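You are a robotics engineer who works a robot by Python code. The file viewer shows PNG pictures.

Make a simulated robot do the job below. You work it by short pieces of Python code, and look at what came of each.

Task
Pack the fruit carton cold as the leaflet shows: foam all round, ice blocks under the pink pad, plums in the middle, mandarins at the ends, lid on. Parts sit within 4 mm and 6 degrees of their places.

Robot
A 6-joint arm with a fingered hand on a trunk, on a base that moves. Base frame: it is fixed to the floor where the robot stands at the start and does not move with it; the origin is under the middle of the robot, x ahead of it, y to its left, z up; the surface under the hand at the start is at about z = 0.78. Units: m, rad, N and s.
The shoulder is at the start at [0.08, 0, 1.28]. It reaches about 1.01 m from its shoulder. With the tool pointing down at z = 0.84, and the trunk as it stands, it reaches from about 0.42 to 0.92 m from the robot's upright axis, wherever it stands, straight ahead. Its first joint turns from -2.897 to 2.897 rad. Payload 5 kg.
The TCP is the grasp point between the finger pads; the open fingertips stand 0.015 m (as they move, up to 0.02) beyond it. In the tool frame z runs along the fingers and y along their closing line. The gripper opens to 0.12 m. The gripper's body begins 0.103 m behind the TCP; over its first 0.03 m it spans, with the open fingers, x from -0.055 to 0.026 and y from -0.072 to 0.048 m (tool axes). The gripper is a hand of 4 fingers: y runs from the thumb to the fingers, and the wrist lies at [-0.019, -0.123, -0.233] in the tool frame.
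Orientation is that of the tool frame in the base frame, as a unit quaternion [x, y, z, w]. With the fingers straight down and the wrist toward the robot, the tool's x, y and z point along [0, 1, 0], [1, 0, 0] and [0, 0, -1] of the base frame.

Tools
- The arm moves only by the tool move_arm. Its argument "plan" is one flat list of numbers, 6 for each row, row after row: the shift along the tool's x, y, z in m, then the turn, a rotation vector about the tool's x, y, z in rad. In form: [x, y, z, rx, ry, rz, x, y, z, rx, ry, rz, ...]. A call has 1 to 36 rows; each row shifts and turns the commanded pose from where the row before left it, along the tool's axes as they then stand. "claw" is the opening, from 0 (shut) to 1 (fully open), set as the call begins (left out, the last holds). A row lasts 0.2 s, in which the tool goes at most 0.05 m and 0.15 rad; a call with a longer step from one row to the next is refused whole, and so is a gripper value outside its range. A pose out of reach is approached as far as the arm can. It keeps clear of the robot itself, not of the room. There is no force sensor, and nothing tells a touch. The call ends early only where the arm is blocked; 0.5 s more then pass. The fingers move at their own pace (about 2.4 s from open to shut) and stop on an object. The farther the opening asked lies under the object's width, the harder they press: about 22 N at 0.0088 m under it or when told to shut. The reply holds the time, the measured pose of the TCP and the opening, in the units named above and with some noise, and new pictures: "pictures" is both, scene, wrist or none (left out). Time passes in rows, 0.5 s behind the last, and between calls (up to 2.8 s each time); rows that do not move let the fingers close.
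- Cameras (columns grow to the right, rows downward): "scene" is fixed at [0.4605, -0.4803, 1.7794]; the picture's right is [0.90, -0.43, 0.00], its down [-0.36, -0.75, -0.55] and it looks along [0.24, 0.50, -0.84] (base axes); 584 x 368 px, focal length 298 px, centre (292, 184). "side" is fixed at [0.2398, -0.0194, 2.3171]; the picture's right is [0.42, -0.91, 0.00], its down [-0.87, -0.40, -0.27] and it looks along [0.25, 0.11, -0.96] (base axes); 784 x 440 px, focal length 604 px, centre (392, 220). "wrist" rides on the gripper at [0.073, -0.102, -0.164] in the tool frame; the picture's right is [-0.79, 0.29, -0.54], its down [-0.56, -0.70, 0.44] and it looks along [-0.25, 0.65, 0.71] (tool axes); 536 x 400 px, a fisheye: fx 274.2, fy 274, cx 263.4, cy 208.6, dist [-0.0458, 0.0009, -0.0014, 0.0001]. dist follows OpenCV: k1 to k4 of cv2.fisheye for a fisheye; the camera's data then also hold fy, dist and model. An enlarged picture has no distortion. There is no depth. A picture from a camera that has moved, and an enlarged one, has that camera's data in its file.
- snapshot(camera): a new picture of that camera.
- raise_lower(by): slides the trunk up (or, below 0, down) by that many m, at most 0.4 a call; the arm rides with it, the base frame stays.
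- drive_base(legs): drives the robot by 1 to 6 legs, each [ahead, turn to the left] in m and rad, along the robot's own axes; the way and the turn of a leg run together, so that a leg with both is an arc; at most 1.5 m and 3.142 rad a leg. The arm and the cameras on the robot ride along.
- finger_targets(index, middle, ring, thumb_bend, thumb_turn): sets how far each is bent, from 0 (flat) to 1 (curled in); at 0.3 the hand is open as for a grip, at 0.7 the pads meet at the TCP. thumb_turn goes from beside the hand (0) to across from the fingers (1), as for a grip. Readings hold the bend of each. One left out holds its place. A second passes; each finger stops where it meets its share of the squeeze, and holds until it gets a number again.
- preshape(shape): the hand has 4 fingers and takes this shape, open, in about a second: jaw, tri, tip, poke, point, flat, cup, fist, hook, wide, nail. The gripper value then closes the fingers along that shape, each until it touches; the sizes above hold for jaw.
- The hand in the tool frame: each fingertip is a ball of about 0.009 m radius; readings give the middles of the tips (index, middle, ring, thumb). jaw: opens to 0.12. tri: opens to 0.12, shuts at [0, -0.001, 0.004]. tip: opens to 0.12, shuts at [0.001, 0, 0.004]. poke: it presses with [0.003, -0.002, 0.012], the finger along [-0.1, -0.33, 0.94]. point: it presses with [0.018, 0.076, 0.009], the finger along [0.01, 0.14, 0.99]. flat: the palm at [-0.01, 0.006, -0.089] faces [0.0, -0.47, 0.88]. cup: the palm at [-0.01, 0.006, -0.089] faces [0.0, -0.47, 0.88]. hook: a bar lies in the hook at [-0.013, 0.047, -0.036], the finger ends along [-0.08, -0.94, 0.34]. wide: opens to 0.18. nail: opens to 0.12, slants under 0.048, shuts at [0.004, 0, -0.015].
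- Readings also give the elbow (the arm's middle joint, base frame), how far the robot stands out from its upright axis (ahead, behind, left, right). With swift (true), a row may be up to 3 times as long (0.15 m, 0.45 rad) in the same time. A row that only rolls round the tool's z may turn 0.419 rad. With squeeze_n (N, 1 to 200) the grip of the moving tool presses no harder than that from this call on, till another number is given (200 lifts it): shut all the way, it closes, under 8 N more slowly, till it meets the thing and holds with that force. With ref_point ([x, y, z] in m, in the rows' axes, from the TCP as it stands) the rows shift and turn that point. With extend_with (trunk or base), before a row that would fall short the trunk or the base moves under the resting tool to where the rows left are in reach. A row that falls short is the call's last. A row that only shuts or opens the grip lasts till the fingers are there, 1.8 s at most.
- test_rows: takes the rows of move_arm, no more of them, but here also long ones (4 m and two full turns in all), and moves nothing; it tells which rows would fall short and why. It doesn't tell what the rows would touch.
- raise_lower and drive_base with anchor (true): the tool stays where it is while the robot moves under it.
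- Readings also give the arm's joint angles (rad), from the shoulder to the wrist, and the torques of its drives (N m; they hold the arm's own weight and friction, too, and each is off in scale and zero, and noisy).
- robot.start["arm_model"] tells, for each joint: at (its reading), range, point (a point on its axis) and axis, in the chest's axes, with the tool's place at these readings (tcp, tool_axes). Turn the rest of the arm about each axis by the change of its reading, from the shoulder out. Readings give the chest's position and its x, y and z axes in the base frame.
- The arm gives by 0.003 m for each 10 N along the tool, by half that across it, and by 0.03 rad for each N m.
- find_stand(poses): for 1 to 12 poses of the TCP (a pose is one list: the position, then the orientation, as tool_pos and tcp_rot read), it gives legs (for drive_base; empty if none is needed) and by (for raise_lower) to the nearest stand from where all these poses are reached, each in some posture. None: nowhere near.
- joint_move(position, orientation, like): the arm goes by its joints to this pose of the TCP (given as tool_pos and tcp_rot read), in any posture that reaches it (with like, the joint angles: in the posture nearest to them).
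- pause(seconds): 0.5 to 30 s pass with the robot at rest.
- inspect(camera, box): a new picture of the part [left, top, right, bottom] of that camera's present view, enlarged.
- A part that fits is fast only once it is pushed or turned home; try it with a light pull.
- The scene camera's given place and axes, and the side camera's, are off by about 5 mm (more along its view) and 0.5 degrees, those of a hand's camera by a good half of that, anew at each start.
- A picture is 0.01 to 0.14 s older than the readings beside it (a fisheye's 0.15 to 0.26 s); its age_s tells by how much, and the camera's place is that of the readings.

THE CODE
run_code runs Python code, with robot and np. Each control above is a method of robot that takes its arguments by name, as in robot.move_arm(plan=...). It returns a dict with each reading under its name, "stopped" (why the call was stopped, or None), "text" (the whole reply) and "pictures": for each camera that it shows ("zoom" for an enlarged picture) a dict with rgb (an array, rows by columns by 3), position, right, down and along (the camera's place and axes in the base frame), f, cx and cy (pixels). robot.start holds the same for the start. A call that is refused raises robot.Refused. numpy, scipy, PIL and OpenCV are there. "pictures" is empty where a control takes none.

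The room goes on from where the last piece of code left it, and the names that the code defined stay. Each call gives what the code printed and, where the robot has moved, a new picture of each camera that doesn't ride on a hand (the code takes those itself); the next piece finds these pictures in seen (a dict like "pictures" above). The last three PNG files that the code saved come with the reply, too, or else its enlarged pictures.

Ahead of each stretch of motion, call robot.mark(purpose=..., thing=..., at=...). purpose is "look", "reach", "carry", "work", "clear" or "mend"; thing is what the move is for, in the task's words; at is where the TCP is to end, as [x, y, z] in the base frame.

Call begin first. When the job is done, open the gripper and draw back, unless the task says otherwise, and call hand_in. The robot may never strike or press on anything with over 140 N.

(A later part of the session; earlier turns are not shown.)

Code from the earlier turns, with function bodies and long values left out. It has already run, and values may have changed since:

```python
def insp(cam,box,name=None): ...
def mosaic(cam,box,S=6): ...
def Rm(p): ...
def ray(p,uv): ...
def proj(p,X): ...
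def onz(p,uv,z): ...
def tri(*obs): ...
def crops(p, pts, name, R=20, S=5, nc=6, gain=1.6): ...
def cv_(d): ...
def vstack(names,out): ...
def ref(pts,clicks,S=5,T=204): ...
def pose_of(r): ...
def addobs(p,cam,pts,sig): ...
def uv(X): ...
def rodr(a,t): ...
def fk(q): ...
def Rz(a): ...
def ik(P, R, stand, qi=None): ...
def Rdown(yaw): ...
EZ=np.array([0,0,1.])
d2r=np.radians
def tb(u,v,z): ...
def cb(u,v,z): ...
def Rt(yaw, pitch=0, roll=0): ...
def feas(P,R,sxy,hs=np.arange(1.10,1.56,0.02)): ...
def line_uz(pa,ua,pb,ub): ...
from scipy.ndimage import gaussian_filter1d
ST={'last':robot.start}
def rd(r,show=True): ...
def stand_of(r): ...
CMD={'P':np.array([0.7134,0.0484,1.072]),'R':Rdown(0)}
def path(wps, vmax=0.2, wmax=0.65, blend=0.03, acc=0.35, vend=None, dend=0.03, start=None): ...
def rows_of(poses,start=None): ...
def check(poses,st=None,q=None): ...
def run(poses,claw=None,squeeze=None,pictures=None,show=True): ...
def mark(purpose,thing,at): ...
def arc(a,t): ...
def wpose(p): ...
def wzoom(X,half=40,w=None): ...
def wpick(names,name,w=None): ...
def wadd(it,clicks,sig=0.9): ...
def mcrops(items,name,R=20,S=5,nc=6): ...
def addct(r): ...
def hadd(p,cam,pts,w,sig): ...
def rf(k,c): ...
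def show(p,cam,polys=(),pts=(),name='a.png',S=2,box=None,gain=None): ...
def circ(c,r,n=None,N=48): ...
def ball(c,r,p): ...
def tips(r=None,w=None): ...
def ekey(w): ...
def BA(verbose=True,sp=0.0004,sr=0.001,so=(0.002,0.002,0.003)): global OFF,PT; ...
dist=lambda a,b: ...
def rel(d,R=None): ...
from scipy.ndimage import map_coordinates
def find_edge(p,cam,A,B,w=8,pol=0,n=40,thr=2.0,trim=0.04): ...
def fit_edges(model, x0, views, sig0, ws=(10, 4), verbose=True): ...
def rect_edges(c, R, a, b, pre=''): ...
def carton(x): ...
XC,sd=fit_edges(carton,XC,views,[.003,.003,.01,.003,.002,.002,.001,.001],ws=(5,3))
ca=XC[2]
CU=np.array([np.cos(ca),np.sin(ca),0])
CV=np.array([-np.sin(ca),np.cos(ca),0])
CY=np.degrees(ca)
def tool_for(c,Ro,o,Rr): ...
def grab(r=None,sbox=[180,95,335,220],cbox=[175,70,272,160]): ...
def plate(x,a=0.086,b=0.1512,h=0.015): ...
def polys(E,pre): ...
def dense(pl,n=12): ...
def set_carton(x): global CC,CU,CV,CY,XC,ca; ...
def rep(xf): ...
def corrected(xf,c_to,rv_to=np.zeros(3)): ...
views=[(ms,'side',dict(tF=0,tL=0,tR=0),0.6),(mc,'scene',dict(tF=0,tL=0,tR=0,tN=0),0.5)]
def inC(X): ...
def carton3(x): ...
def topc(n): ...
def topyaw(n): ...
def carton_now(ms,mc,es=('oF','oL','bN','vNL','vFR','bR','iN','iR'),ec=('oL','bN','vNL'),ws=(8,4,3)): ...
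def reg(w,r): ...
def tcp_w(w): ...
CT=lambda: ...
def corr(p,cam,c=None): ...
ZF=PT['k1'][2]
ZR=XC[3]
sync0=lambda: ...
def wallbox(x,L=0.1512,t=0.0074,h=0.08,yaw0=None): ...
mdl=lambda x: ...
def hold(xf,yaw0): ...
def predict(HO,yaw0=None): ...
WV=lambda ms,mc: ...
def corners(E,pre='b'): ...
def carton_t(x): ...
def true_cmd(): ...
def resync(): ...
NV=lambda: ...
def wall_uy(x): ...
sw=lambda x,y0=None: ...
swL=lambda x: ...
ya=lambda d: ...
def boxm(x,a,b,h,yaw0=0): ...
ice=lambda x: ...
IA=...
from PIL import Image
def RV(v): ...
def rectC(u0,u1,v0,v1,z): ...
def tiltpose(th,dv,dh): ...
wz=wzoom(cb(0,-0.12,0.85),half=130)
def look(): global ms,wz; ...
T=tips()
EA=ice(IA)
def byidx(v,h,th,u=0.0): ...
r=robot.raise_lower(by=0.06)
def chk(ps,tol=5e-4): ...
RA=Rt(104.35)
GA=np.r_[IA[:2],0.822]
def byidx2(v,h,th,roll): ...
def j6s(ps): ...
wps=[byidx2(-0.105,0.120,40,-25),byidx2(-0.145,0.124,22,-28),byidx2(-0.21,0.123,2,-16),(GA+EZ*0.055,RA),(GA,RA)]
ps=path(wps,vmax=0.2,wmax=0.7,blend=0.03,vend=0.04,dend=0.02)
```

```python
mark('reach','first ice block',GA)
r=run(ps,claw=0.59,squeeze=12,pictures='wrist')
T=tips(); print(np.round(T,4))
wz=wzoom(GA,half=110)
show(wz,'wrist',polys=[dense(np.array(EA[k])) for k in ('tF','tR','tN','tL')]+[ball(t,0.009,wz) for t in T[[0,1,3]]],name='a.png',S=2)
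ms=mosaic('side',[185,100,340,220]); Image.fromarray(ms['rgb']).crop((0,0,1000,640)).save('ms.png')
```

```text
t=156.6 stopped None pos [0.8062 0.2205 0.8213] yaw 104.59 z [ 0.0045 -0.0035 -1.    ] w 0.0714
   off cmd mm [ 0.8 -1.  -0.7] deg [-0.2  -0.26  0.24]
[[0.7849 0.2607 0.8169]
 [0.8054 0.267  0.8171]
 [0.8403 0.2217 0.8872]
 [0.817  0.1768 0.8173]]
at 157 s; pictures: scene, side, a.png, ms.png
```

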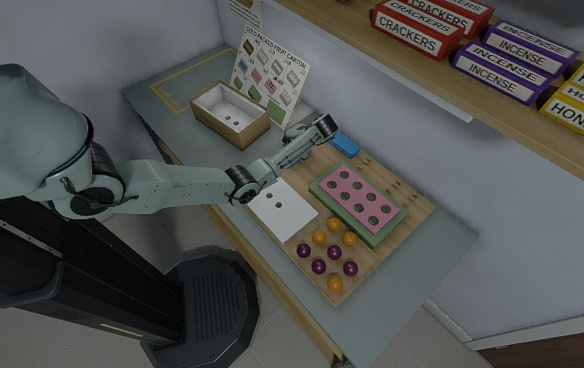

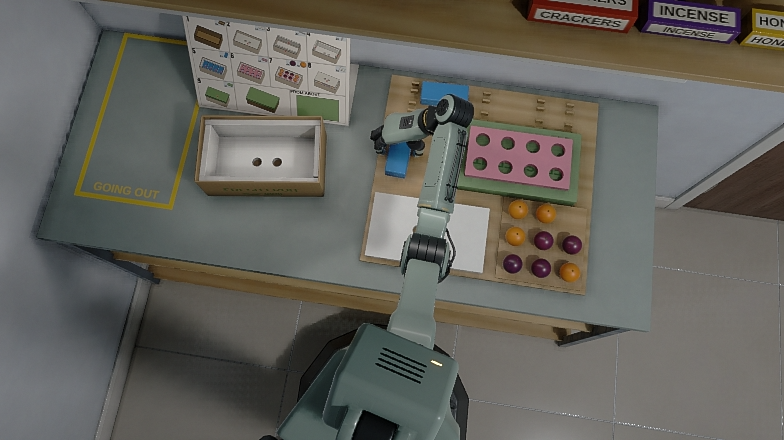

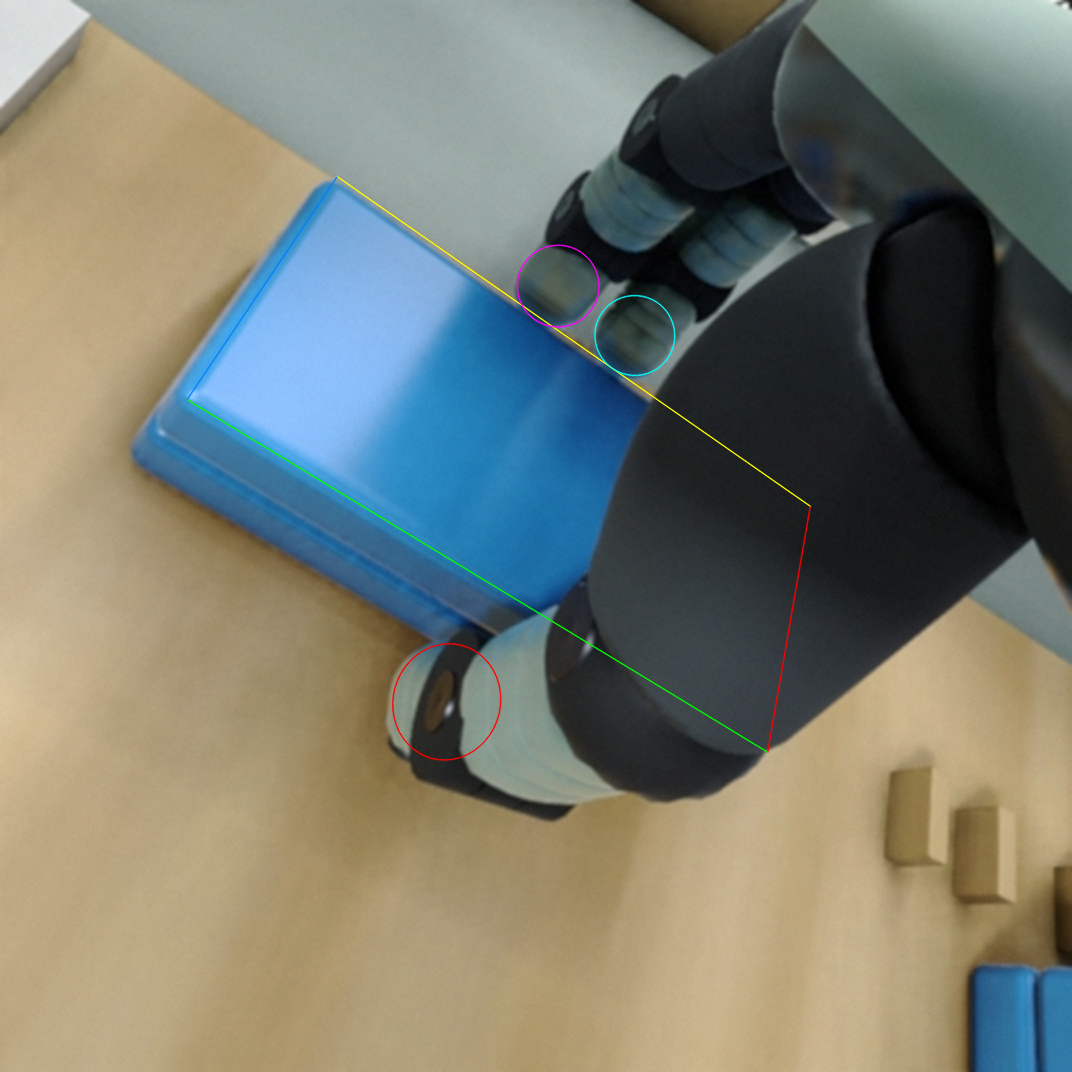

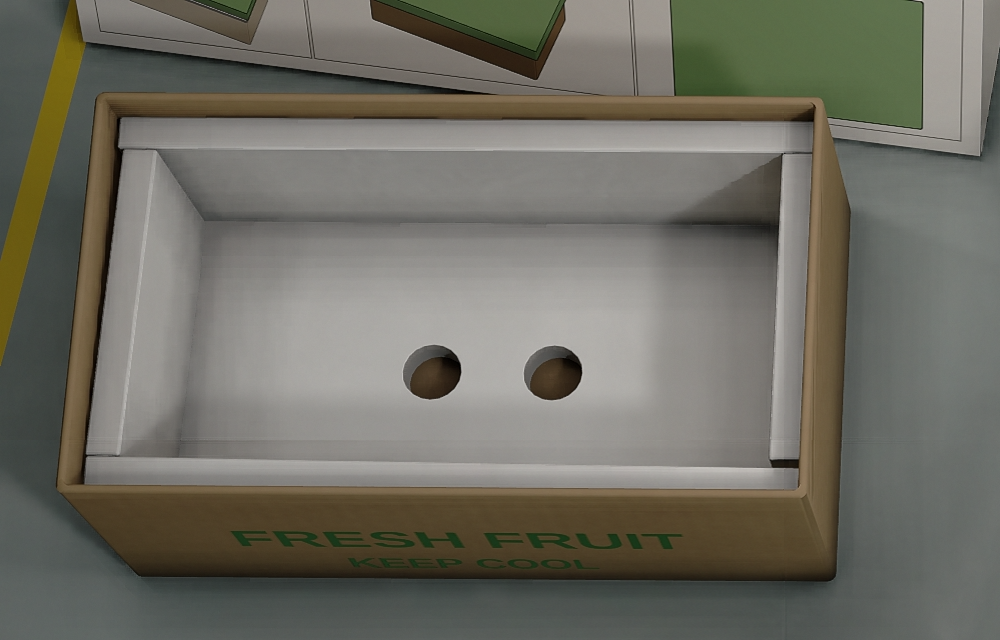

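```python
mc=mosaic('scene',[178,70,275,160])
out=carton_now(ms,mc,es=('oF','oL','bN','vNL','vFR','bR','iN','iR'),ec=('oL','bN','vNL')); yL=ca+np.pi/2
for nm,px in dict(farL_in=(119,149.5),farR_in=(812,152.5),farL_out=(120,118),farR_out=(812,122),nearL_in=(88,456),nearR_in=(797,468),lsF_in=(157,151),lsN_in=(121,455),lsF_out=(123,151),lsN_out=(88,454),rsF_in=(783,154),rsN_in=(771,459)).items():
    print(nm,np.round(inC(onz(ms,px,0.8745)),1))
for nm,px in dict(h1=(432,372),h2=(553,373),flFL=(205,221),flFR=(778,226)).items(): print(nm,np.round(inC(onz(ms,px,ZF)),1))
Image.fromarray(mc['rgb']).resize((1168,1472),Image.LANCZOS).crop((0,50,1168,1050)).save('a.png')
```

```text
si:oF(n35 -0.1/0.5) si:oL(n40 0.8/0.2) si:bN(n40 0.5/0.2) si:vNL(n40 1.1/0.7) si:vFR(n40 0.2/0.2) si:bR(n40 1.3/0.2) si:iN(n40 -0.6/0.2) si:iR(n38 -1.4/0.2) sc:oL(n40 -0.3/0.1) sc:bN(n40 0.3/0.1) sc:vNL(n40 -0.4/0.1)
carton moved mm [-0.17 -0.32] deg 0.01
farL_in [ 72.5 148.1 874.5]
farR_in [  71.3 -151.6  874.5]
farL_out [ 87.4 148.9 874.5]
farR_out [  85.6 -151.1  874.5]
nearL_in [-68.1 149.3 874.5]
nearR_in [ -73.3 -150.   874.5]
lsF_in [ 71.8 131.6 874.5]
lsN_in [-67.6 135.4 874.5]
lsF_out [ 71.8 146.3 874.5]
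lsN_out [-67.2 149.4 874.5]
rsF_in [  70.5 -139.1  874.5]
rsN_in [ -69.3 -138.9  874.5]
h1 [  0.   25.1 796.7]
h2 [ -0.4 -29.1 796.7]
flFL [ 73.  132.4 796.7]
flFR [  70.7 -127.3  796.7]
at 157 s; pictures: a.png
```

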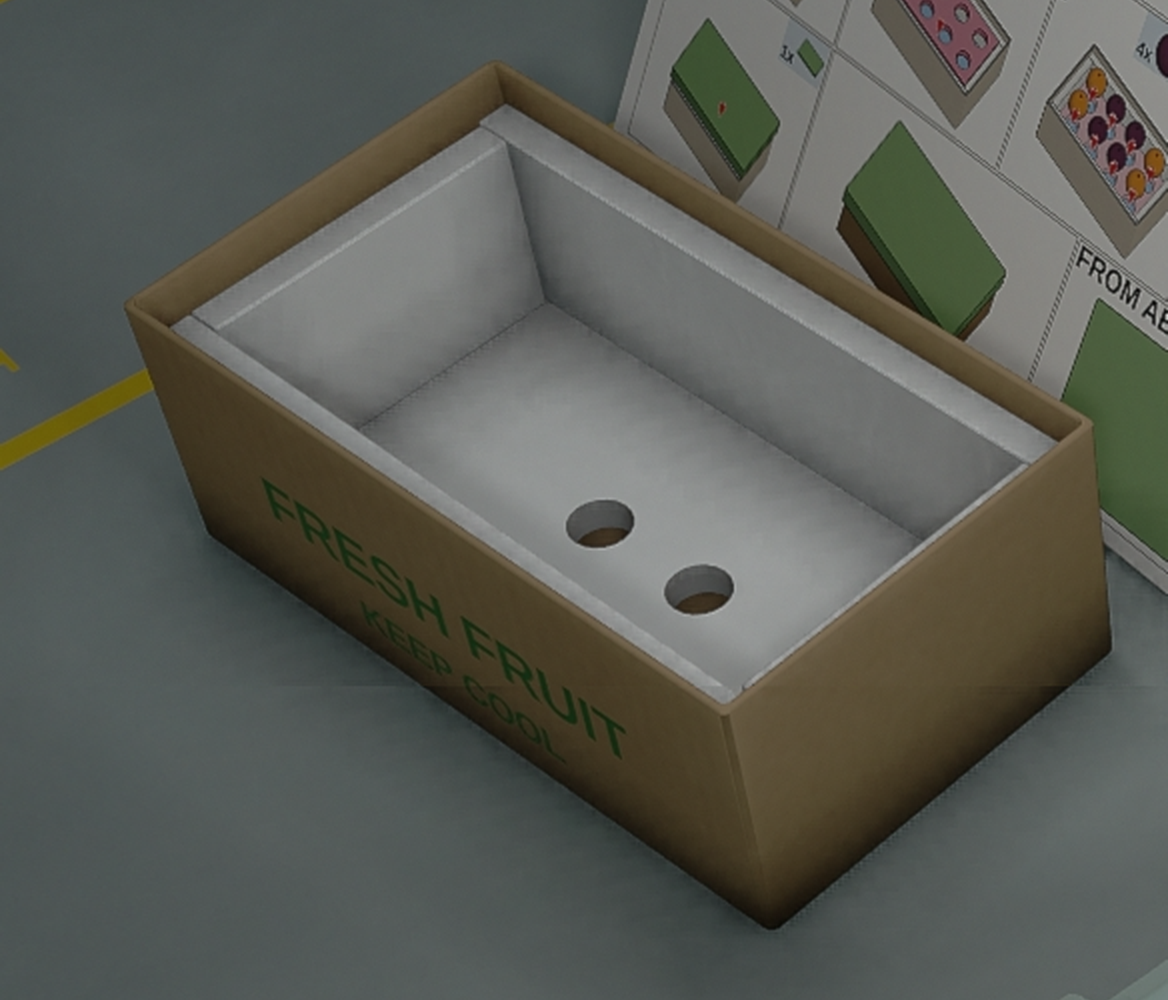

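```python
print(ms['position'],corr(ms,'side')['position'], ms.keys())
def edge_meas(p,cam,A,B,w=6,n=25,z=None,sign=0,t0=0.1,t1=0.9):
    """find the image edge near the projected segment A-B; return points back-projected on the height of the segment"""
    pc=corr(p,cam); g=p['rgb'].astype(float).mean(2)
    out=[]
    for t in np.linspace(t0,t1,n):
        X=A+(B-A)*t; a=np.array(proj(pc,X)).ravel()[:2]; b=np.array(proj(pc,X+(B-A)*0.01)).ravel()[:2]
        d=(b-a)/np.linalg.norm(b-a); nn=np.array([-d[1],d[0]])
        s=np.arange(-w-2,w+2.01,0.25)
        prof=np.mean([map_coordinates(g,[(a[1]+nn[1]*s+d[1]*k),(a[0]+nn[0]*s+d[0]*k)],order=1) for k in range(-3,4)],0)
        gr=gaussian_filter1d(prof,3,order=1)
        gg=np.abs(gr) if sign==0 else gr*sign
        gg[np.abs(s)>w]=0
        i=np.argmax(gg)
        out.append(inC(onz(pc,a+nn*s[i],X[2])))
    return np.array(out)
def linefit(o,ax):
    # ax: coordinate that is (nearly) constant; returns value at the middle, slope in deg, scatter
    x=o[:,1-ax]; y=o[:,ax]; m=np.ones(len(x),bool)
    for k in range(3):
        c=np.polyfit(x[m],y[m],1); res=y-np.polyval(c,x); m=np.abs(res)<max(0.3,2*np.median(np.abs(res))*1.48)
    return round(c[1],1),round(np.degrees(np.arctan(c[0])),2),round(res[m].std(),2),int(m.sum())
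ZT=0.8745
for nm,A,B,ax in [('Lrim in',cb(-.08,.1527,ZR),cb(.08,.1527,ZR),1),('Rrim in',cb(-.08,-.1527,ZR),cb(.08,-.1527,ZR),1),
                  ('L top in',cb(-.066,.136,ZT),cb(.07,.133,ZT),1),('L top out',cb(-.066,.150,ZT),cb(.07,.147,ZT),1),('L bot in',cb(-.02,.135,ZF),cb(.07,.133,ZF),1),
                  ('R top in',cb(-.066,-.138,ZT),cb(.07,-.138,ZT),1),('far top in',cb(.072,-.13,ZT),cb(.072,.13,ZT),0),('near top in',cb(-.073,-.13,ZT),cb(-.068,.13,ZT),0),('far bot in',cb(.072,-.10,ZF),cb(.072,.13,ZF),0)]:
    print(nm,'side',linefit(edge_meas(ms,'side',A,B),ax),'scene',linefit(edge_meas(mc,'scene',A,B,w=4),ax))
pc=corr(ms,'side')
for nm,px in dict(h1=(432,372),h2=(553,373)).items(): print(nm,np.round(inC(onz(pc,px,ZF)),1))
```

```text
[ 0.2398 -0.0194  2.3171] [ 0.2414 -0.0235  2.3137] dict_keys(['position', 'right', 'down', 'along', 'f', 'cx', 'cy', 'rgb', 'cam', 'flt'])
Lrim in side (np.float64(155.2), np.float64(0.03), np.float64(0.0), 25) scene (np.float64(155.4), np.float64(0.11), np.float64(0.12), 25)
Rrim in side (np.float64(-151.9), np.float64(0.01), np.float64(0.05), 24) scene (np.float64(-151.0), np.float64(1.65), np.float64(0.59), 23)
L top in side (np.float64(135.6), np.float64(-0.54), np.float64(0.64), 25) scene (np.float64(137.4), np.float64(-1.21), np.float64(0.0), 22)
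L top out side (np.float64(149.6), np.float64(-1.28), np.float64(0.05), 25) scene (np.float64(150.4), np.float64(-1.23), np.float64(0.0), 25)
L bot in side (np.float64(136.6), np.float64(-1.81), np.float64(0.77), 25) scene (np.float64(136.1), np.float64(-0.75), np.float64(0.91), 25)
R top in side (np.float64(-137.2), np.float64(0.27), np.float64(0.1), 25) scene (np.float64(-138.2), np.float64(1.89), np.float64(0.6), 25)
far top in side (np.float64(72.3), np.float64(-0.06), np.float64(0.14), 23) scene (np.float64(71.8), np.float64(-0.07), np.float64(0.08), 25)
near top in side (np.float64(-70.7), np.float64(0.63), np.float64(0.08), 25) scene (np.float64(-71.1), np.float64(0.67), np.float64(0.1), 25)
far bot in side (np.float64(72.3), np.float64(0.06), np.float64(0.12), 22) scene (np.float64(72.0), np.float64(0.01), np.float64(0.09), 24)
h1 [  0.1  26.2 796.7]
h2 [  0.  -27.9 796.7]
at 157 s; pictures: none, as the robot has not moved
```

```python
print([(type(v),[type(x) if not isinstance(x,(str,tuple,list)) else x for x in v]) for v in views][:3])
resync()
r=run([(CMD['P'].copy(),CMD['R'].copy())],claw=0.0,squeeze=12)
T=tips(); print(np.round(T,4), r['fingertips'])
mi=mosaic('side',[370,65,500,190])
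wz=wzoom(GA,half=110)
show(wz,'wrist',polys=[dense(np.array(EA[k])) for k in ('tF','tR','tN','tL')],name='a.png',S=2)
show(mi,'side',polys=[dense(np.array(e)) for e in list(EA.values())],name='b.png',S=3,box=(40,340,340,720))
```

```text
[(<class 'tuple'>, [<class 'dict'>, 'side', <class 'dict'>, <class 'float'>]), (<class 'tuple'>, [<class 'dict'>, 'scene', <class 'dict'>, <class 'float'>])]
24 true - mine mm [ 0.4 -0.4 -0.3] deg [-0.   -0.    0.01]
t=157.9 stopped None pos [0.8064 0.2206 0.8212] yaw 104.59 z [ 0.0045 -0.0035 -1.    ] w 0.0512
   off cmd mm [ 0.6 -0.6 -0.5] deg [-0.2  -0.25  0.23]
[[0.7869 0.2517 0.8155]
 [0.8089 0.2562 0.8161]
 [0.8396 0.2216 0.8898]
 [0.8164 0.1845 0.8172]] [[0.0111, 0.035, 0.0055], [-0.0114, 0.0338, 0.005], [-0.0326, -0.0077, -0.0685], [-0.0006, -0.0374, 0.0042]]
at 158 s; pictures: scene, side, a.png, b.png
```

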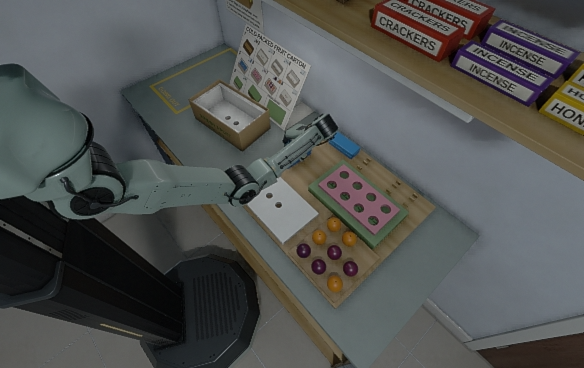

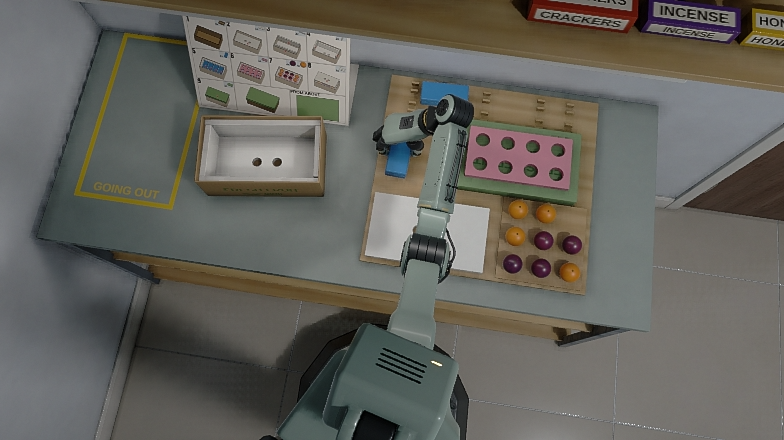

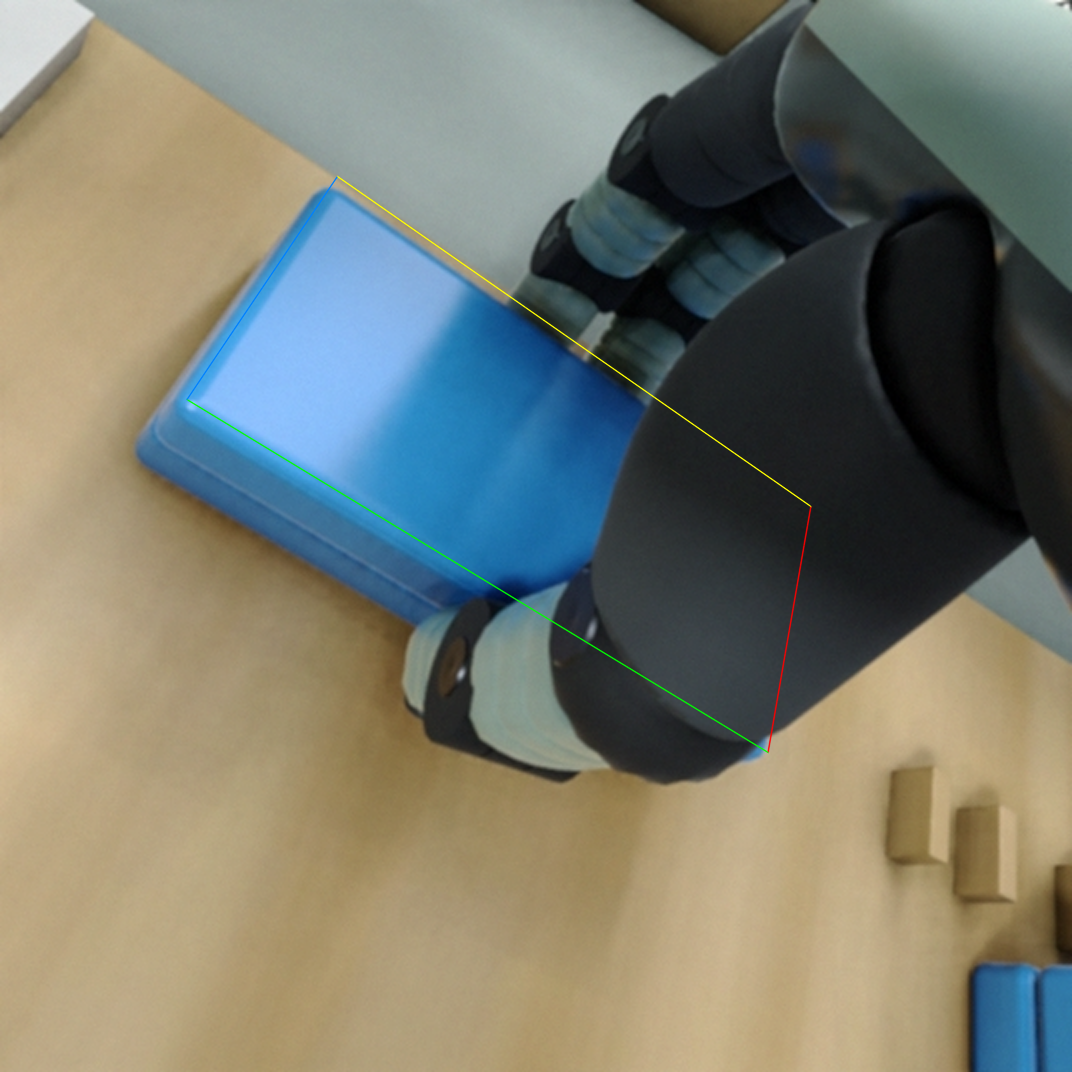

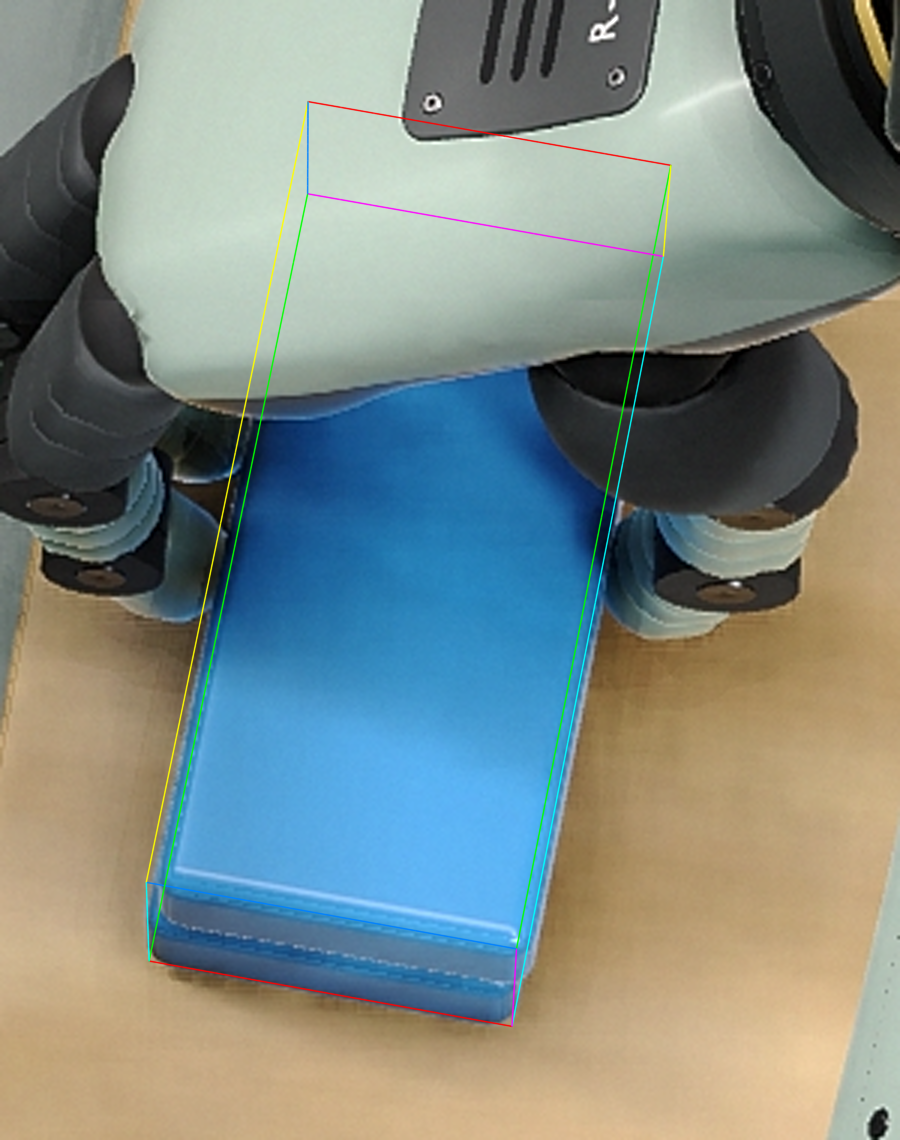

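```python
resync()
Rc=Rt(CY+90)
P0_=CMD['P'].copy()
S1=cb(-0.0007,0.0675,ZF+0.0166)
wps=[(P0_+EZ*0.035,RA),(cb(0.005,-0.225,0.930),Rt(CY+87)),(cb(0,0.045,0.930),Rc),(S1+EZ*0.06,Rc),(S1,Rc)]
ps=path(wps,vmax=0.22,wmax=0.7,blend=0.035,vend=0.025,dend=0.015)
chk(ps); print([np.round(inC(P)).tolist() for P,R in ps])
mark('carry','first ice block',S1)
r=run(ps,pictures='wrist')
print(np.round(inC(np.array(r['tool_pos'])),1), r['joint torques'], r['fingertips'])
def blockC(u,v,yaw=0,z0=None,a=0.064,b=0.0275,h=0.018):
    z0=ZF if z0 is None else z0
    c,s=np.cos(d2r(yaw)),np.sin(d2r(yaw))
    f=lambda x,y,z: cb(u+c*x-s*y,v+s*x+c*y,z0+z)
    return [dense(np.array([f(a,b,z),f(a,-b,z),f(-a,-b,z),f(-a,b,z),f(a,b,z)])) for z in (h,h/2)]
def look2(blocks,vc=0.0):
    global ms,wz
    ms=mosaic('side',[185,100,340,220]); L=sum([blockC(*b)[:1] for b in blocks],[])
    show(ms,'side',polys=L,name='b.png',S=1.5,box=(30,60,900,600))
    wz=wzoom(cb(0,vc,0.815),half=110); show(wz,'wrist',polys=L,name='a.png',S=2)
look2([(0,0.066)],0.066)
```

```text
24 true - mine mm [-0.   0.1  0.4] deg [0. 0. 0.]
rows 19 err 0.0000 j6 1.92 elbow bend 0.66 elbow z 1.03
[[25.0, -356.0, 830.0], [24.0, -350.0, 849.0], [21.0, -328.0, 873.0], [15.0, -291.0, 893.0], [10.0, -255.0, 913.0], [5.0, -216.0, 928.0], [4.0, -174.0, 930.0], [3.0, -131.0, 930.0], [2.0, -89.0, 930.0], [2.0, -47.0, 930.0], [1.0, -5.0, 930.0], [0.0, 36.0, 924.0], [-0.0, 60.0, 890.0], [-1.0, 67.0, 857.0], [-1.0, 67.0, 836.0], [-1.0, 67.0, 827.0], [-1.0, 67.0, 822.0], [-1.0, 67.0, 818.0], [-1.0, 68.0, 813.0]]
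t=162.0 stopped None pos [0.6057 0.5958 0.8146] yaw 114.60 z [-0.0039 -0.0009 -1.    ] w 0.0487
   off cmd mm [0.6 0.5 1.3] deg [-0.05  0.22 -0.15]
[  0.1  67.7 814.6] [0.72, 22.12, -1.11, 8.5, 1.6, 0.35, 0.05] [[0.0106, 0.0331, 0.0052], [-0.011, 0.0328, 0.0047], [-0.0327, -0.005, -0.0777], [-0.0006, -0.0374, 0.0042]]
at 162 s; pictures: scene, side, b.png, a.png
```

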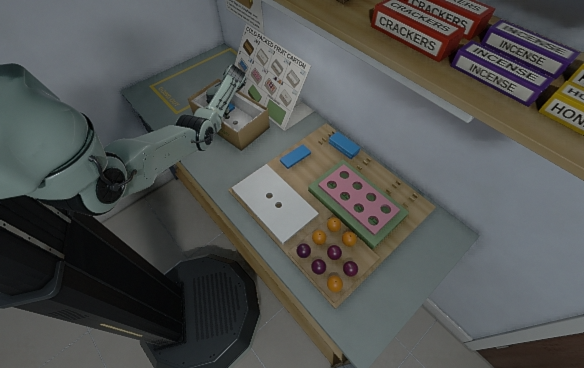

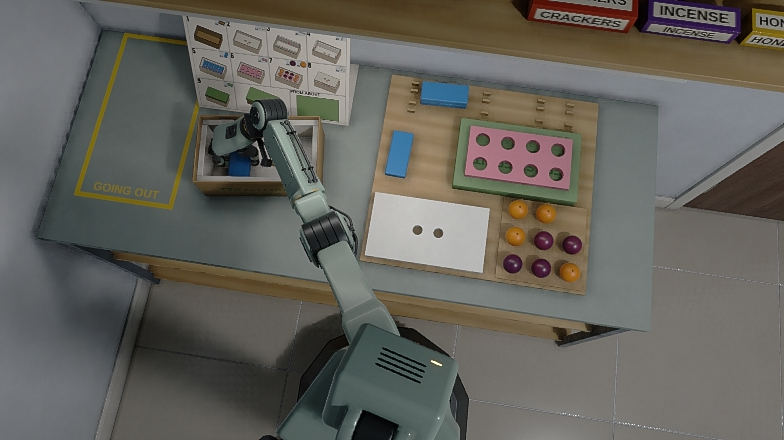

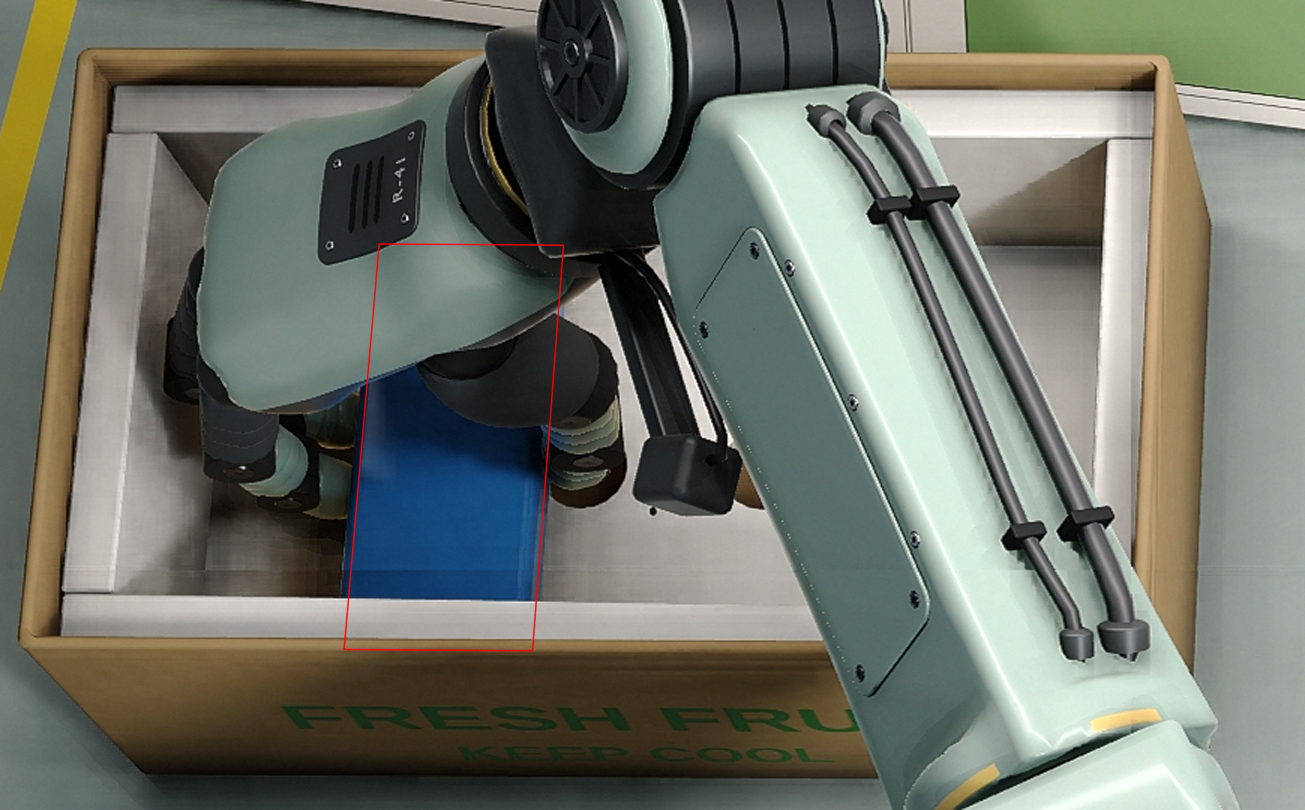

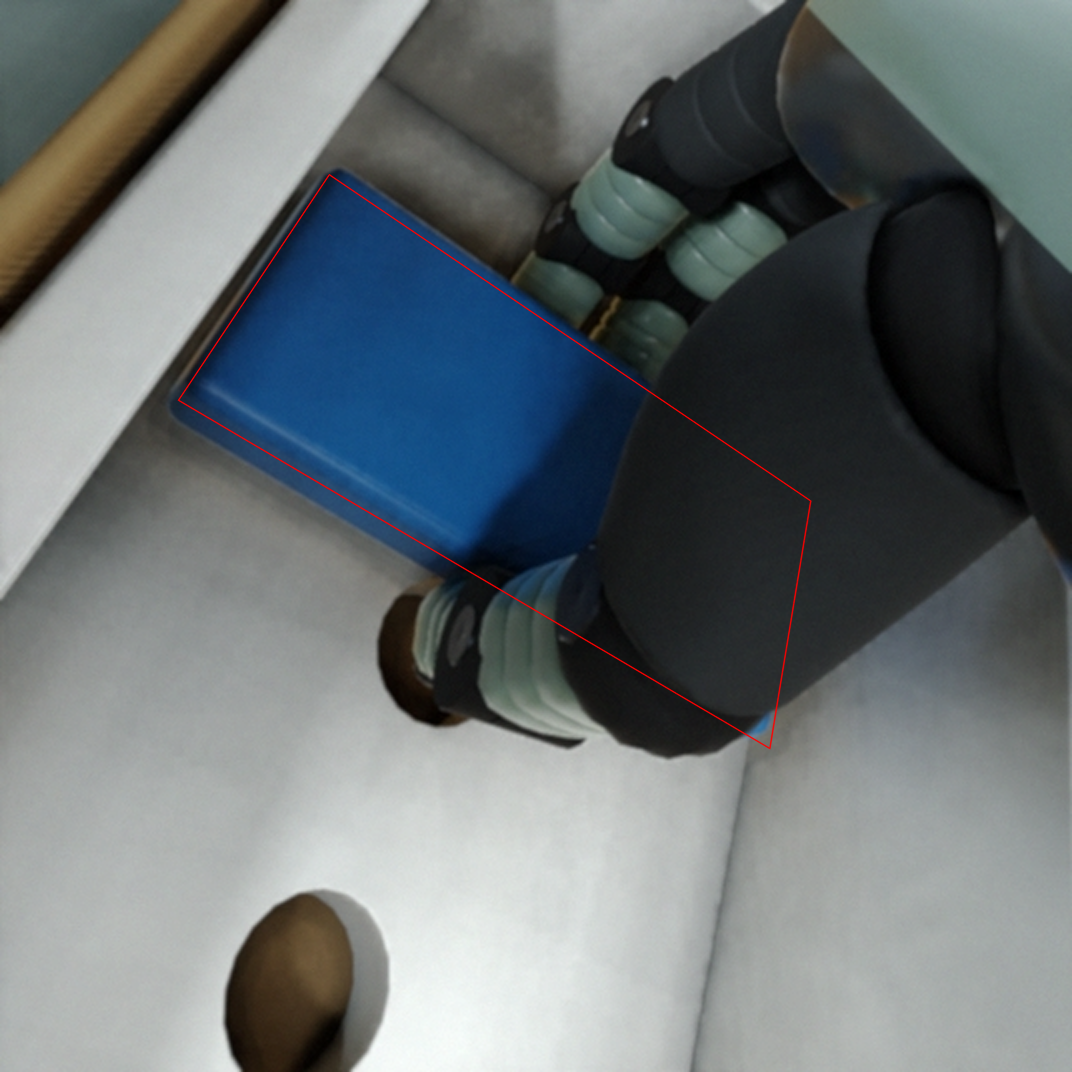

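```python
resync()
def push_after(sgn,vtarget,pitch=20,close=0.043,dz=0.002,op=0.062,hb=0.028,push_dz=-0.001):
    """sgn=+1: thumb pushes left; sgn=-1: fingers push right"""
    P0=CMD['P']-EZ*dz; R0=CMD['R'].copy()
    tp=np.array([0,-(op/2+0.009),0.0038]) if sgn>0 else np.array([0,op/2+0.009,0.005])
    C=P0+R0@tp
    ps=[(P0,R0),(P0,R0)]
    for s in (0.12,0.38,0.66,0.9,1.0):
        R=RV(CU*d2r(pitch*s*sgn))@R0; ps.append((C-R@tp,R))
    if close is None:
        off=np.array(ST['last']['tool_pos'])-CMD['P']
        d=(vtarget-sgn*(hb+0.009-0.0003))-inC(C+off)[1]/1000
        P,R=ps[-1]
        ps+=[(P+CV*d*s,R) for s in (0.2,0.55,0.85,1.0)]
        chk(ps); return run(ps,claw=op/0.12)
    chk(ps); r=run(ps,claw=op/0.12)
    P,R=ps[-1]
    tp2=np.array([0,-(close/2+0.009),0.0038]) if sgn>0 else np.array([0,close/2+0.009,0.005])
    Pm,Rm_=pose_of(r)
    d=(vtarget-sgn*(hb+0.009-0.0003))-inC(Pm+Rm_@tp2)[1]/1000
    print('push',d, np.round([inC(t) for t in tips()],1).tolist())
    ps=[(P+(CV*d+EZ*push_dz)*s,R) for s in (0.06,0.2,0.4,0.6,0.78,0.92,1.0)]
    chk(ps); return run(ps,claw=close/0.12)
mark('work','first ice block',cb(0,0.09,0.82))
r=push_after(+1,0.099)
print(np.round([inC(t) for t in tips()],1).tolist(), r['fingertips'])
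look2([(0,0.099,0,None,0.064,0.028)],0.09)
```

```text
24 true - mine mm [-0.2  0.3 -0.2] deg [-0.   -0.01 -0.  ]
rows 7 err 0.0000 j6 1.28 elbow bend 0.65 elbow z 1.05
t=163.9 stopped None pos [0.6069 0.5921 0.8248] yaw 114.77 z [-0.141   0.3118 -0.9396] w 0.0621
   off cmd mm [ 0.5 -0.1  0.2] deg [ 0.07 -0.12 -0.03]
push 0.025810102419614976 [[-11.5, 103.2, 833.7], [10.6, 103.5, 834.0], [32.7, 34.0, 882.6], [-0.3, 26.5, 806.5]]
rows 7 err 0.0000 j6 1.25 elbow bend 0.66 elbow z 1.06
t=165.8 stopped None pos [0.596  0.615  0.8253] yaw 114.89 z [-0.1413  0.3116 -0.9396] w 0.0429
   off cmd mm [ 0.4 -0.7  1.7] deg [ 0.08 -0.14  0.08]
[[-11.9, 119.4, 830.9], [9.9, 119.1, 832.1], [32.2, 58.9, 884.4], [-1.1, 60.5, 811.8]] [[0.0112, 0.0303, 0.005], [-0.0106, 0.0304, 0.0039], [-0.033, -0.0083, -0.0658], [0.0005, -0.0316, 0.0029]]
at 166 s; pictures: scene, side, b.png, a.png
```

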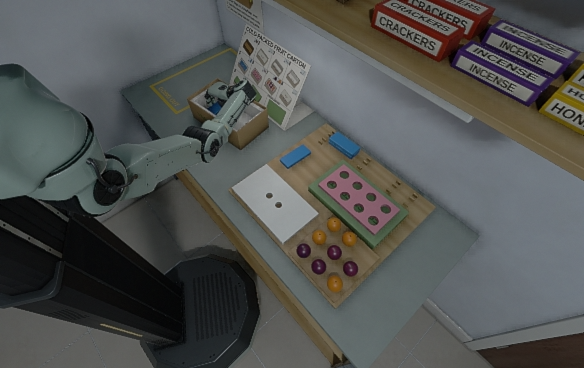

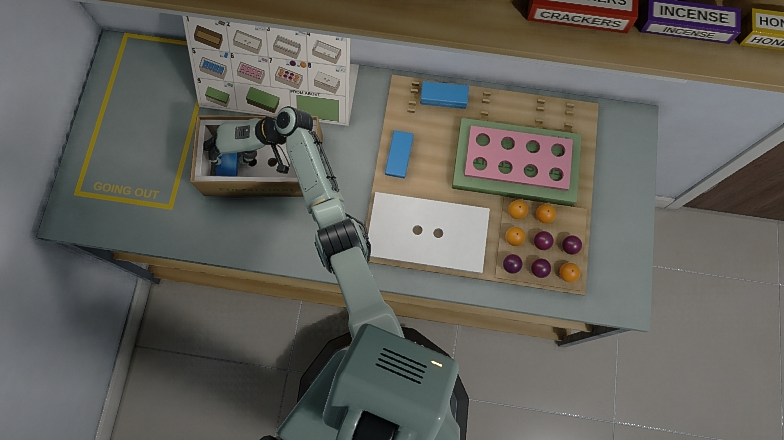

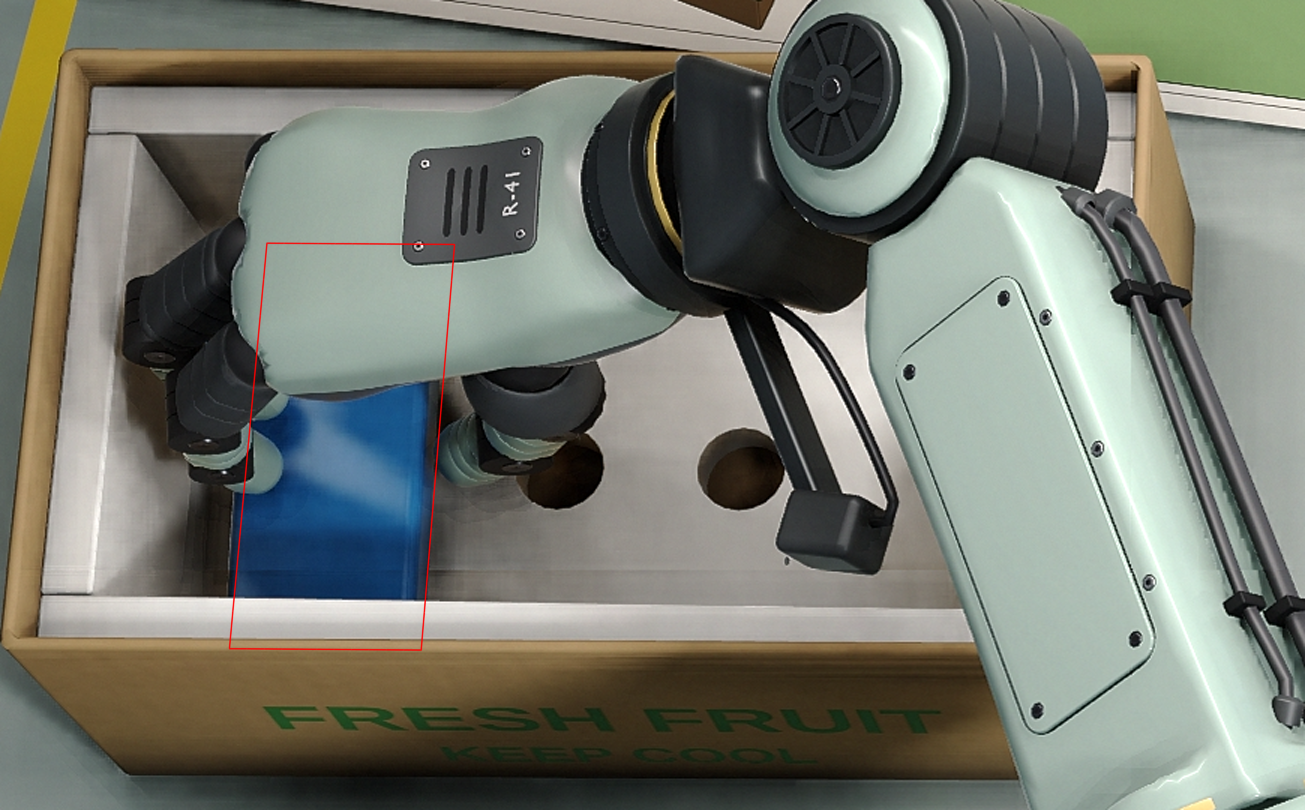

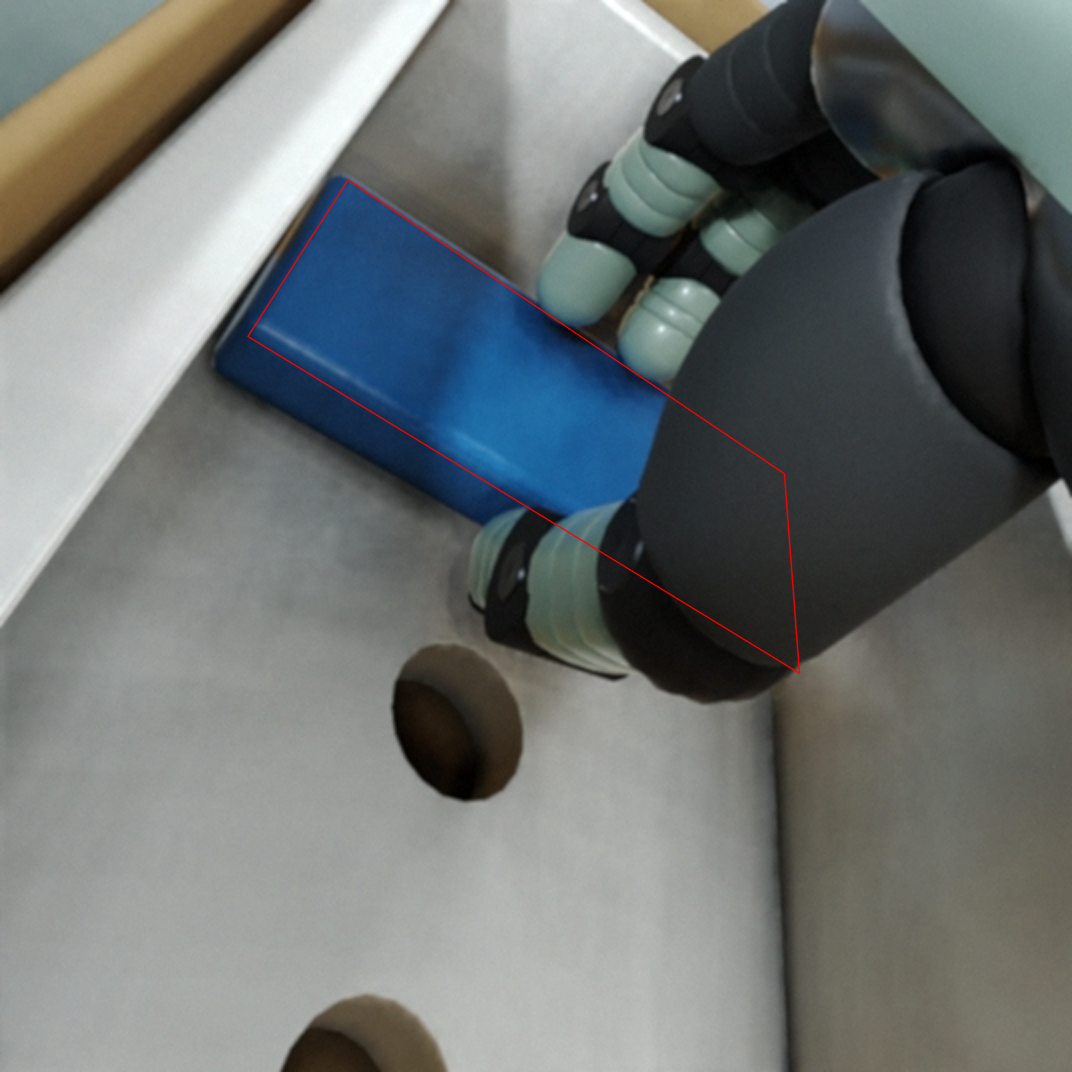

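```python
mc=mosaic('scene',[178,70,275,160])
out=carton_now(ms,mc,es=('oF','oL','bN','vNL','vFR','bR','iN'),ec=('oL','bN','vNL'),ws=(16,6,3)); yL=ca+np.pi/2
def blue_edge(p,cam,A,B,w=10,n=21,t0=0.1,t1=0.9):
    q=dict(p); a=p['rgb'].astype(float); g=(a[...,2]-a[...,0])/(a.sum(2)+20)*400
    q['rgb']=np.repeat(g[...,None],3,2)
    return edge_meas(q,cam,A,B,w=w,n=n,t0=t0,t1=t1)
zb=ZF+0.015
print('left side',linefit(blue_edge(ms,'side',cb(-0.045,0.122,zb),cb(-0.02,0.122,zb)),1),'right side',linefit(blue_edge(ms,'side',cb(-0.04,0.066,ZF+0.003),cb(0.02,0.066,ZF+0.003)),1))
print('wrist left',linefit(blue_edge(wz,'wrist',cb(-0.06,0.121,ZF+0.017),cb(-0.02,0.121,ZF+0.017)),1),'right',linefit(blue_edge(wz,'wrist',cb(-0.06,0.066,ZF+0.001),cb(-0.012,0.066,ZF+0.001)),1),
      'near',linefit(blue_edge(wz,'wrist',cb(-0.064,0.07,ZF+0.003),cb(-0.064,0.085,ZF+0.003)),0))
print('L top in',linefit(edge_meas(ms,'side',cb(-.066,.137,ZT),cb(-.01,.137,ZT)),1))
print(np.round([inC(t) for t in tips()],1).tolist())
```

```text
si:oF(n20 0.7/0.3) si:oL(n39 -1.0/0.3) si:bN(n34 0.7/0.2) si:bR(n12 -1.0/0.4) si:iN(n36 -0.4/0.2) sc:oL(n5 1.3/0.5) sc:bN(n21 0.5/0.3)
carton moved mm [0.11 2.03] deg 0.08
left side (np.float64(126.5), np.float64(1.54), np.float64(0.18), 16) right side (np.float64(67.7), np.float64(1.46), np.float64(2.98), 21)
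wrist left (np.float64(127.7), np.float64(0.79), np.float64(0.06), 21) right (np.float64(67.9), np.float64(1.95), np.float64(2.94), 21) near (np.float64(-58.8), np.float64(-5.27), np.float64(0.25), 20)
L top in (np.float64(136.6), np.float64(-0.29), np.float64(1.73), 25)
[[-11.9, 117.4, 830.9], [9.9, 117.1, 832.1], [32.2, 56.9, 884.4], [-1.1, 58.5, 811.8]]
at 166 s; pictures: 635_zoom.png, 636_zoom.png
```

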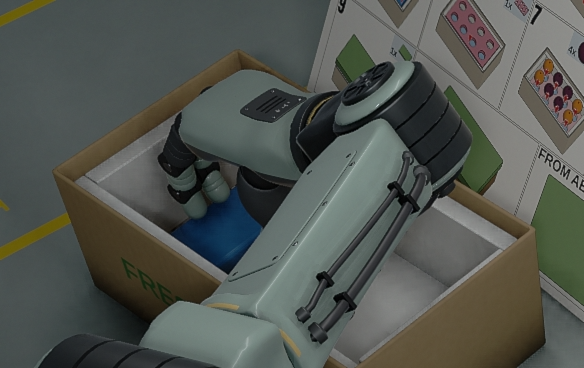

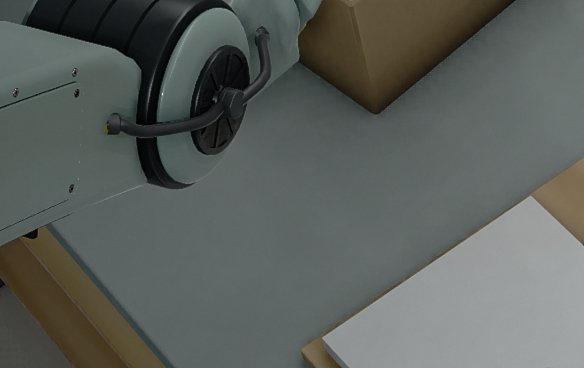

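```python
XC[:2]+=CV[:2]*0.0032
out=carton_now(ms,mc,es=('oF','oL','bN','vNL','vFR','bR','iN'),ec=('oL','bN','vNL'),ws=(4,3,3)); yL=ca+np.pi/2
print('left side',linefit(blue_edge(ms,'side',cb(-0.045,0.122,zb),cb(-0.02,0.122,zb)),1))
print('wrist left',linefit(blue_edge(wz,'wrist',cb(-0.06,0.122,ZF+0.017),cb(-0.02,0.122,ZF+0.017)),1),'right',linefit(blue_edge(wz,'wrist',cb(-0.06,0.066,ZF+0.001),cb(-0.02,0.066,ZF+0.001),w=14),1))
E=carton(XC)
show(ms,'side',polys=[dense(np.array(e)) for e in E.values()]+blockC(0,0.094,0,None,0.064,0.028),name='b.png',S=1.5,box=(30,60,900,600))
print(np.round([inC(t) for t in tips()],1).tolist())
```

```text
si:oF(n24 1.2/0.8) si:oL(n4 -2.8/0.3) si:bN(n34 0.0/0.6) si:vFR(n4 -2.0/0.9) si:bR(n11 1.2/1.1) si:iN(n35 -1.1/0.7) sc:bN(n20 0.2/0.5) sc:vNL(n40 -2.7/0.1)
carton moved mm [-0.21  0.79] deg 0.19
left side (np.float64(125.5), np.float64(2.02), np.float64(0.08), 21)
wrist left (np.float64(123.8), np.float64(0.65), np.float64(0.06), 21) right (np.float64(72.2), np.float64(1.21), np.float64(0.05), 21)
[[-11.3, 113.4, 830.9], [10.5, 113.0, 832.1], [32.6, 52.8, 884.4], [-0.7, 54.5, 811.8]]
at 166 s; pictures: b.png
```

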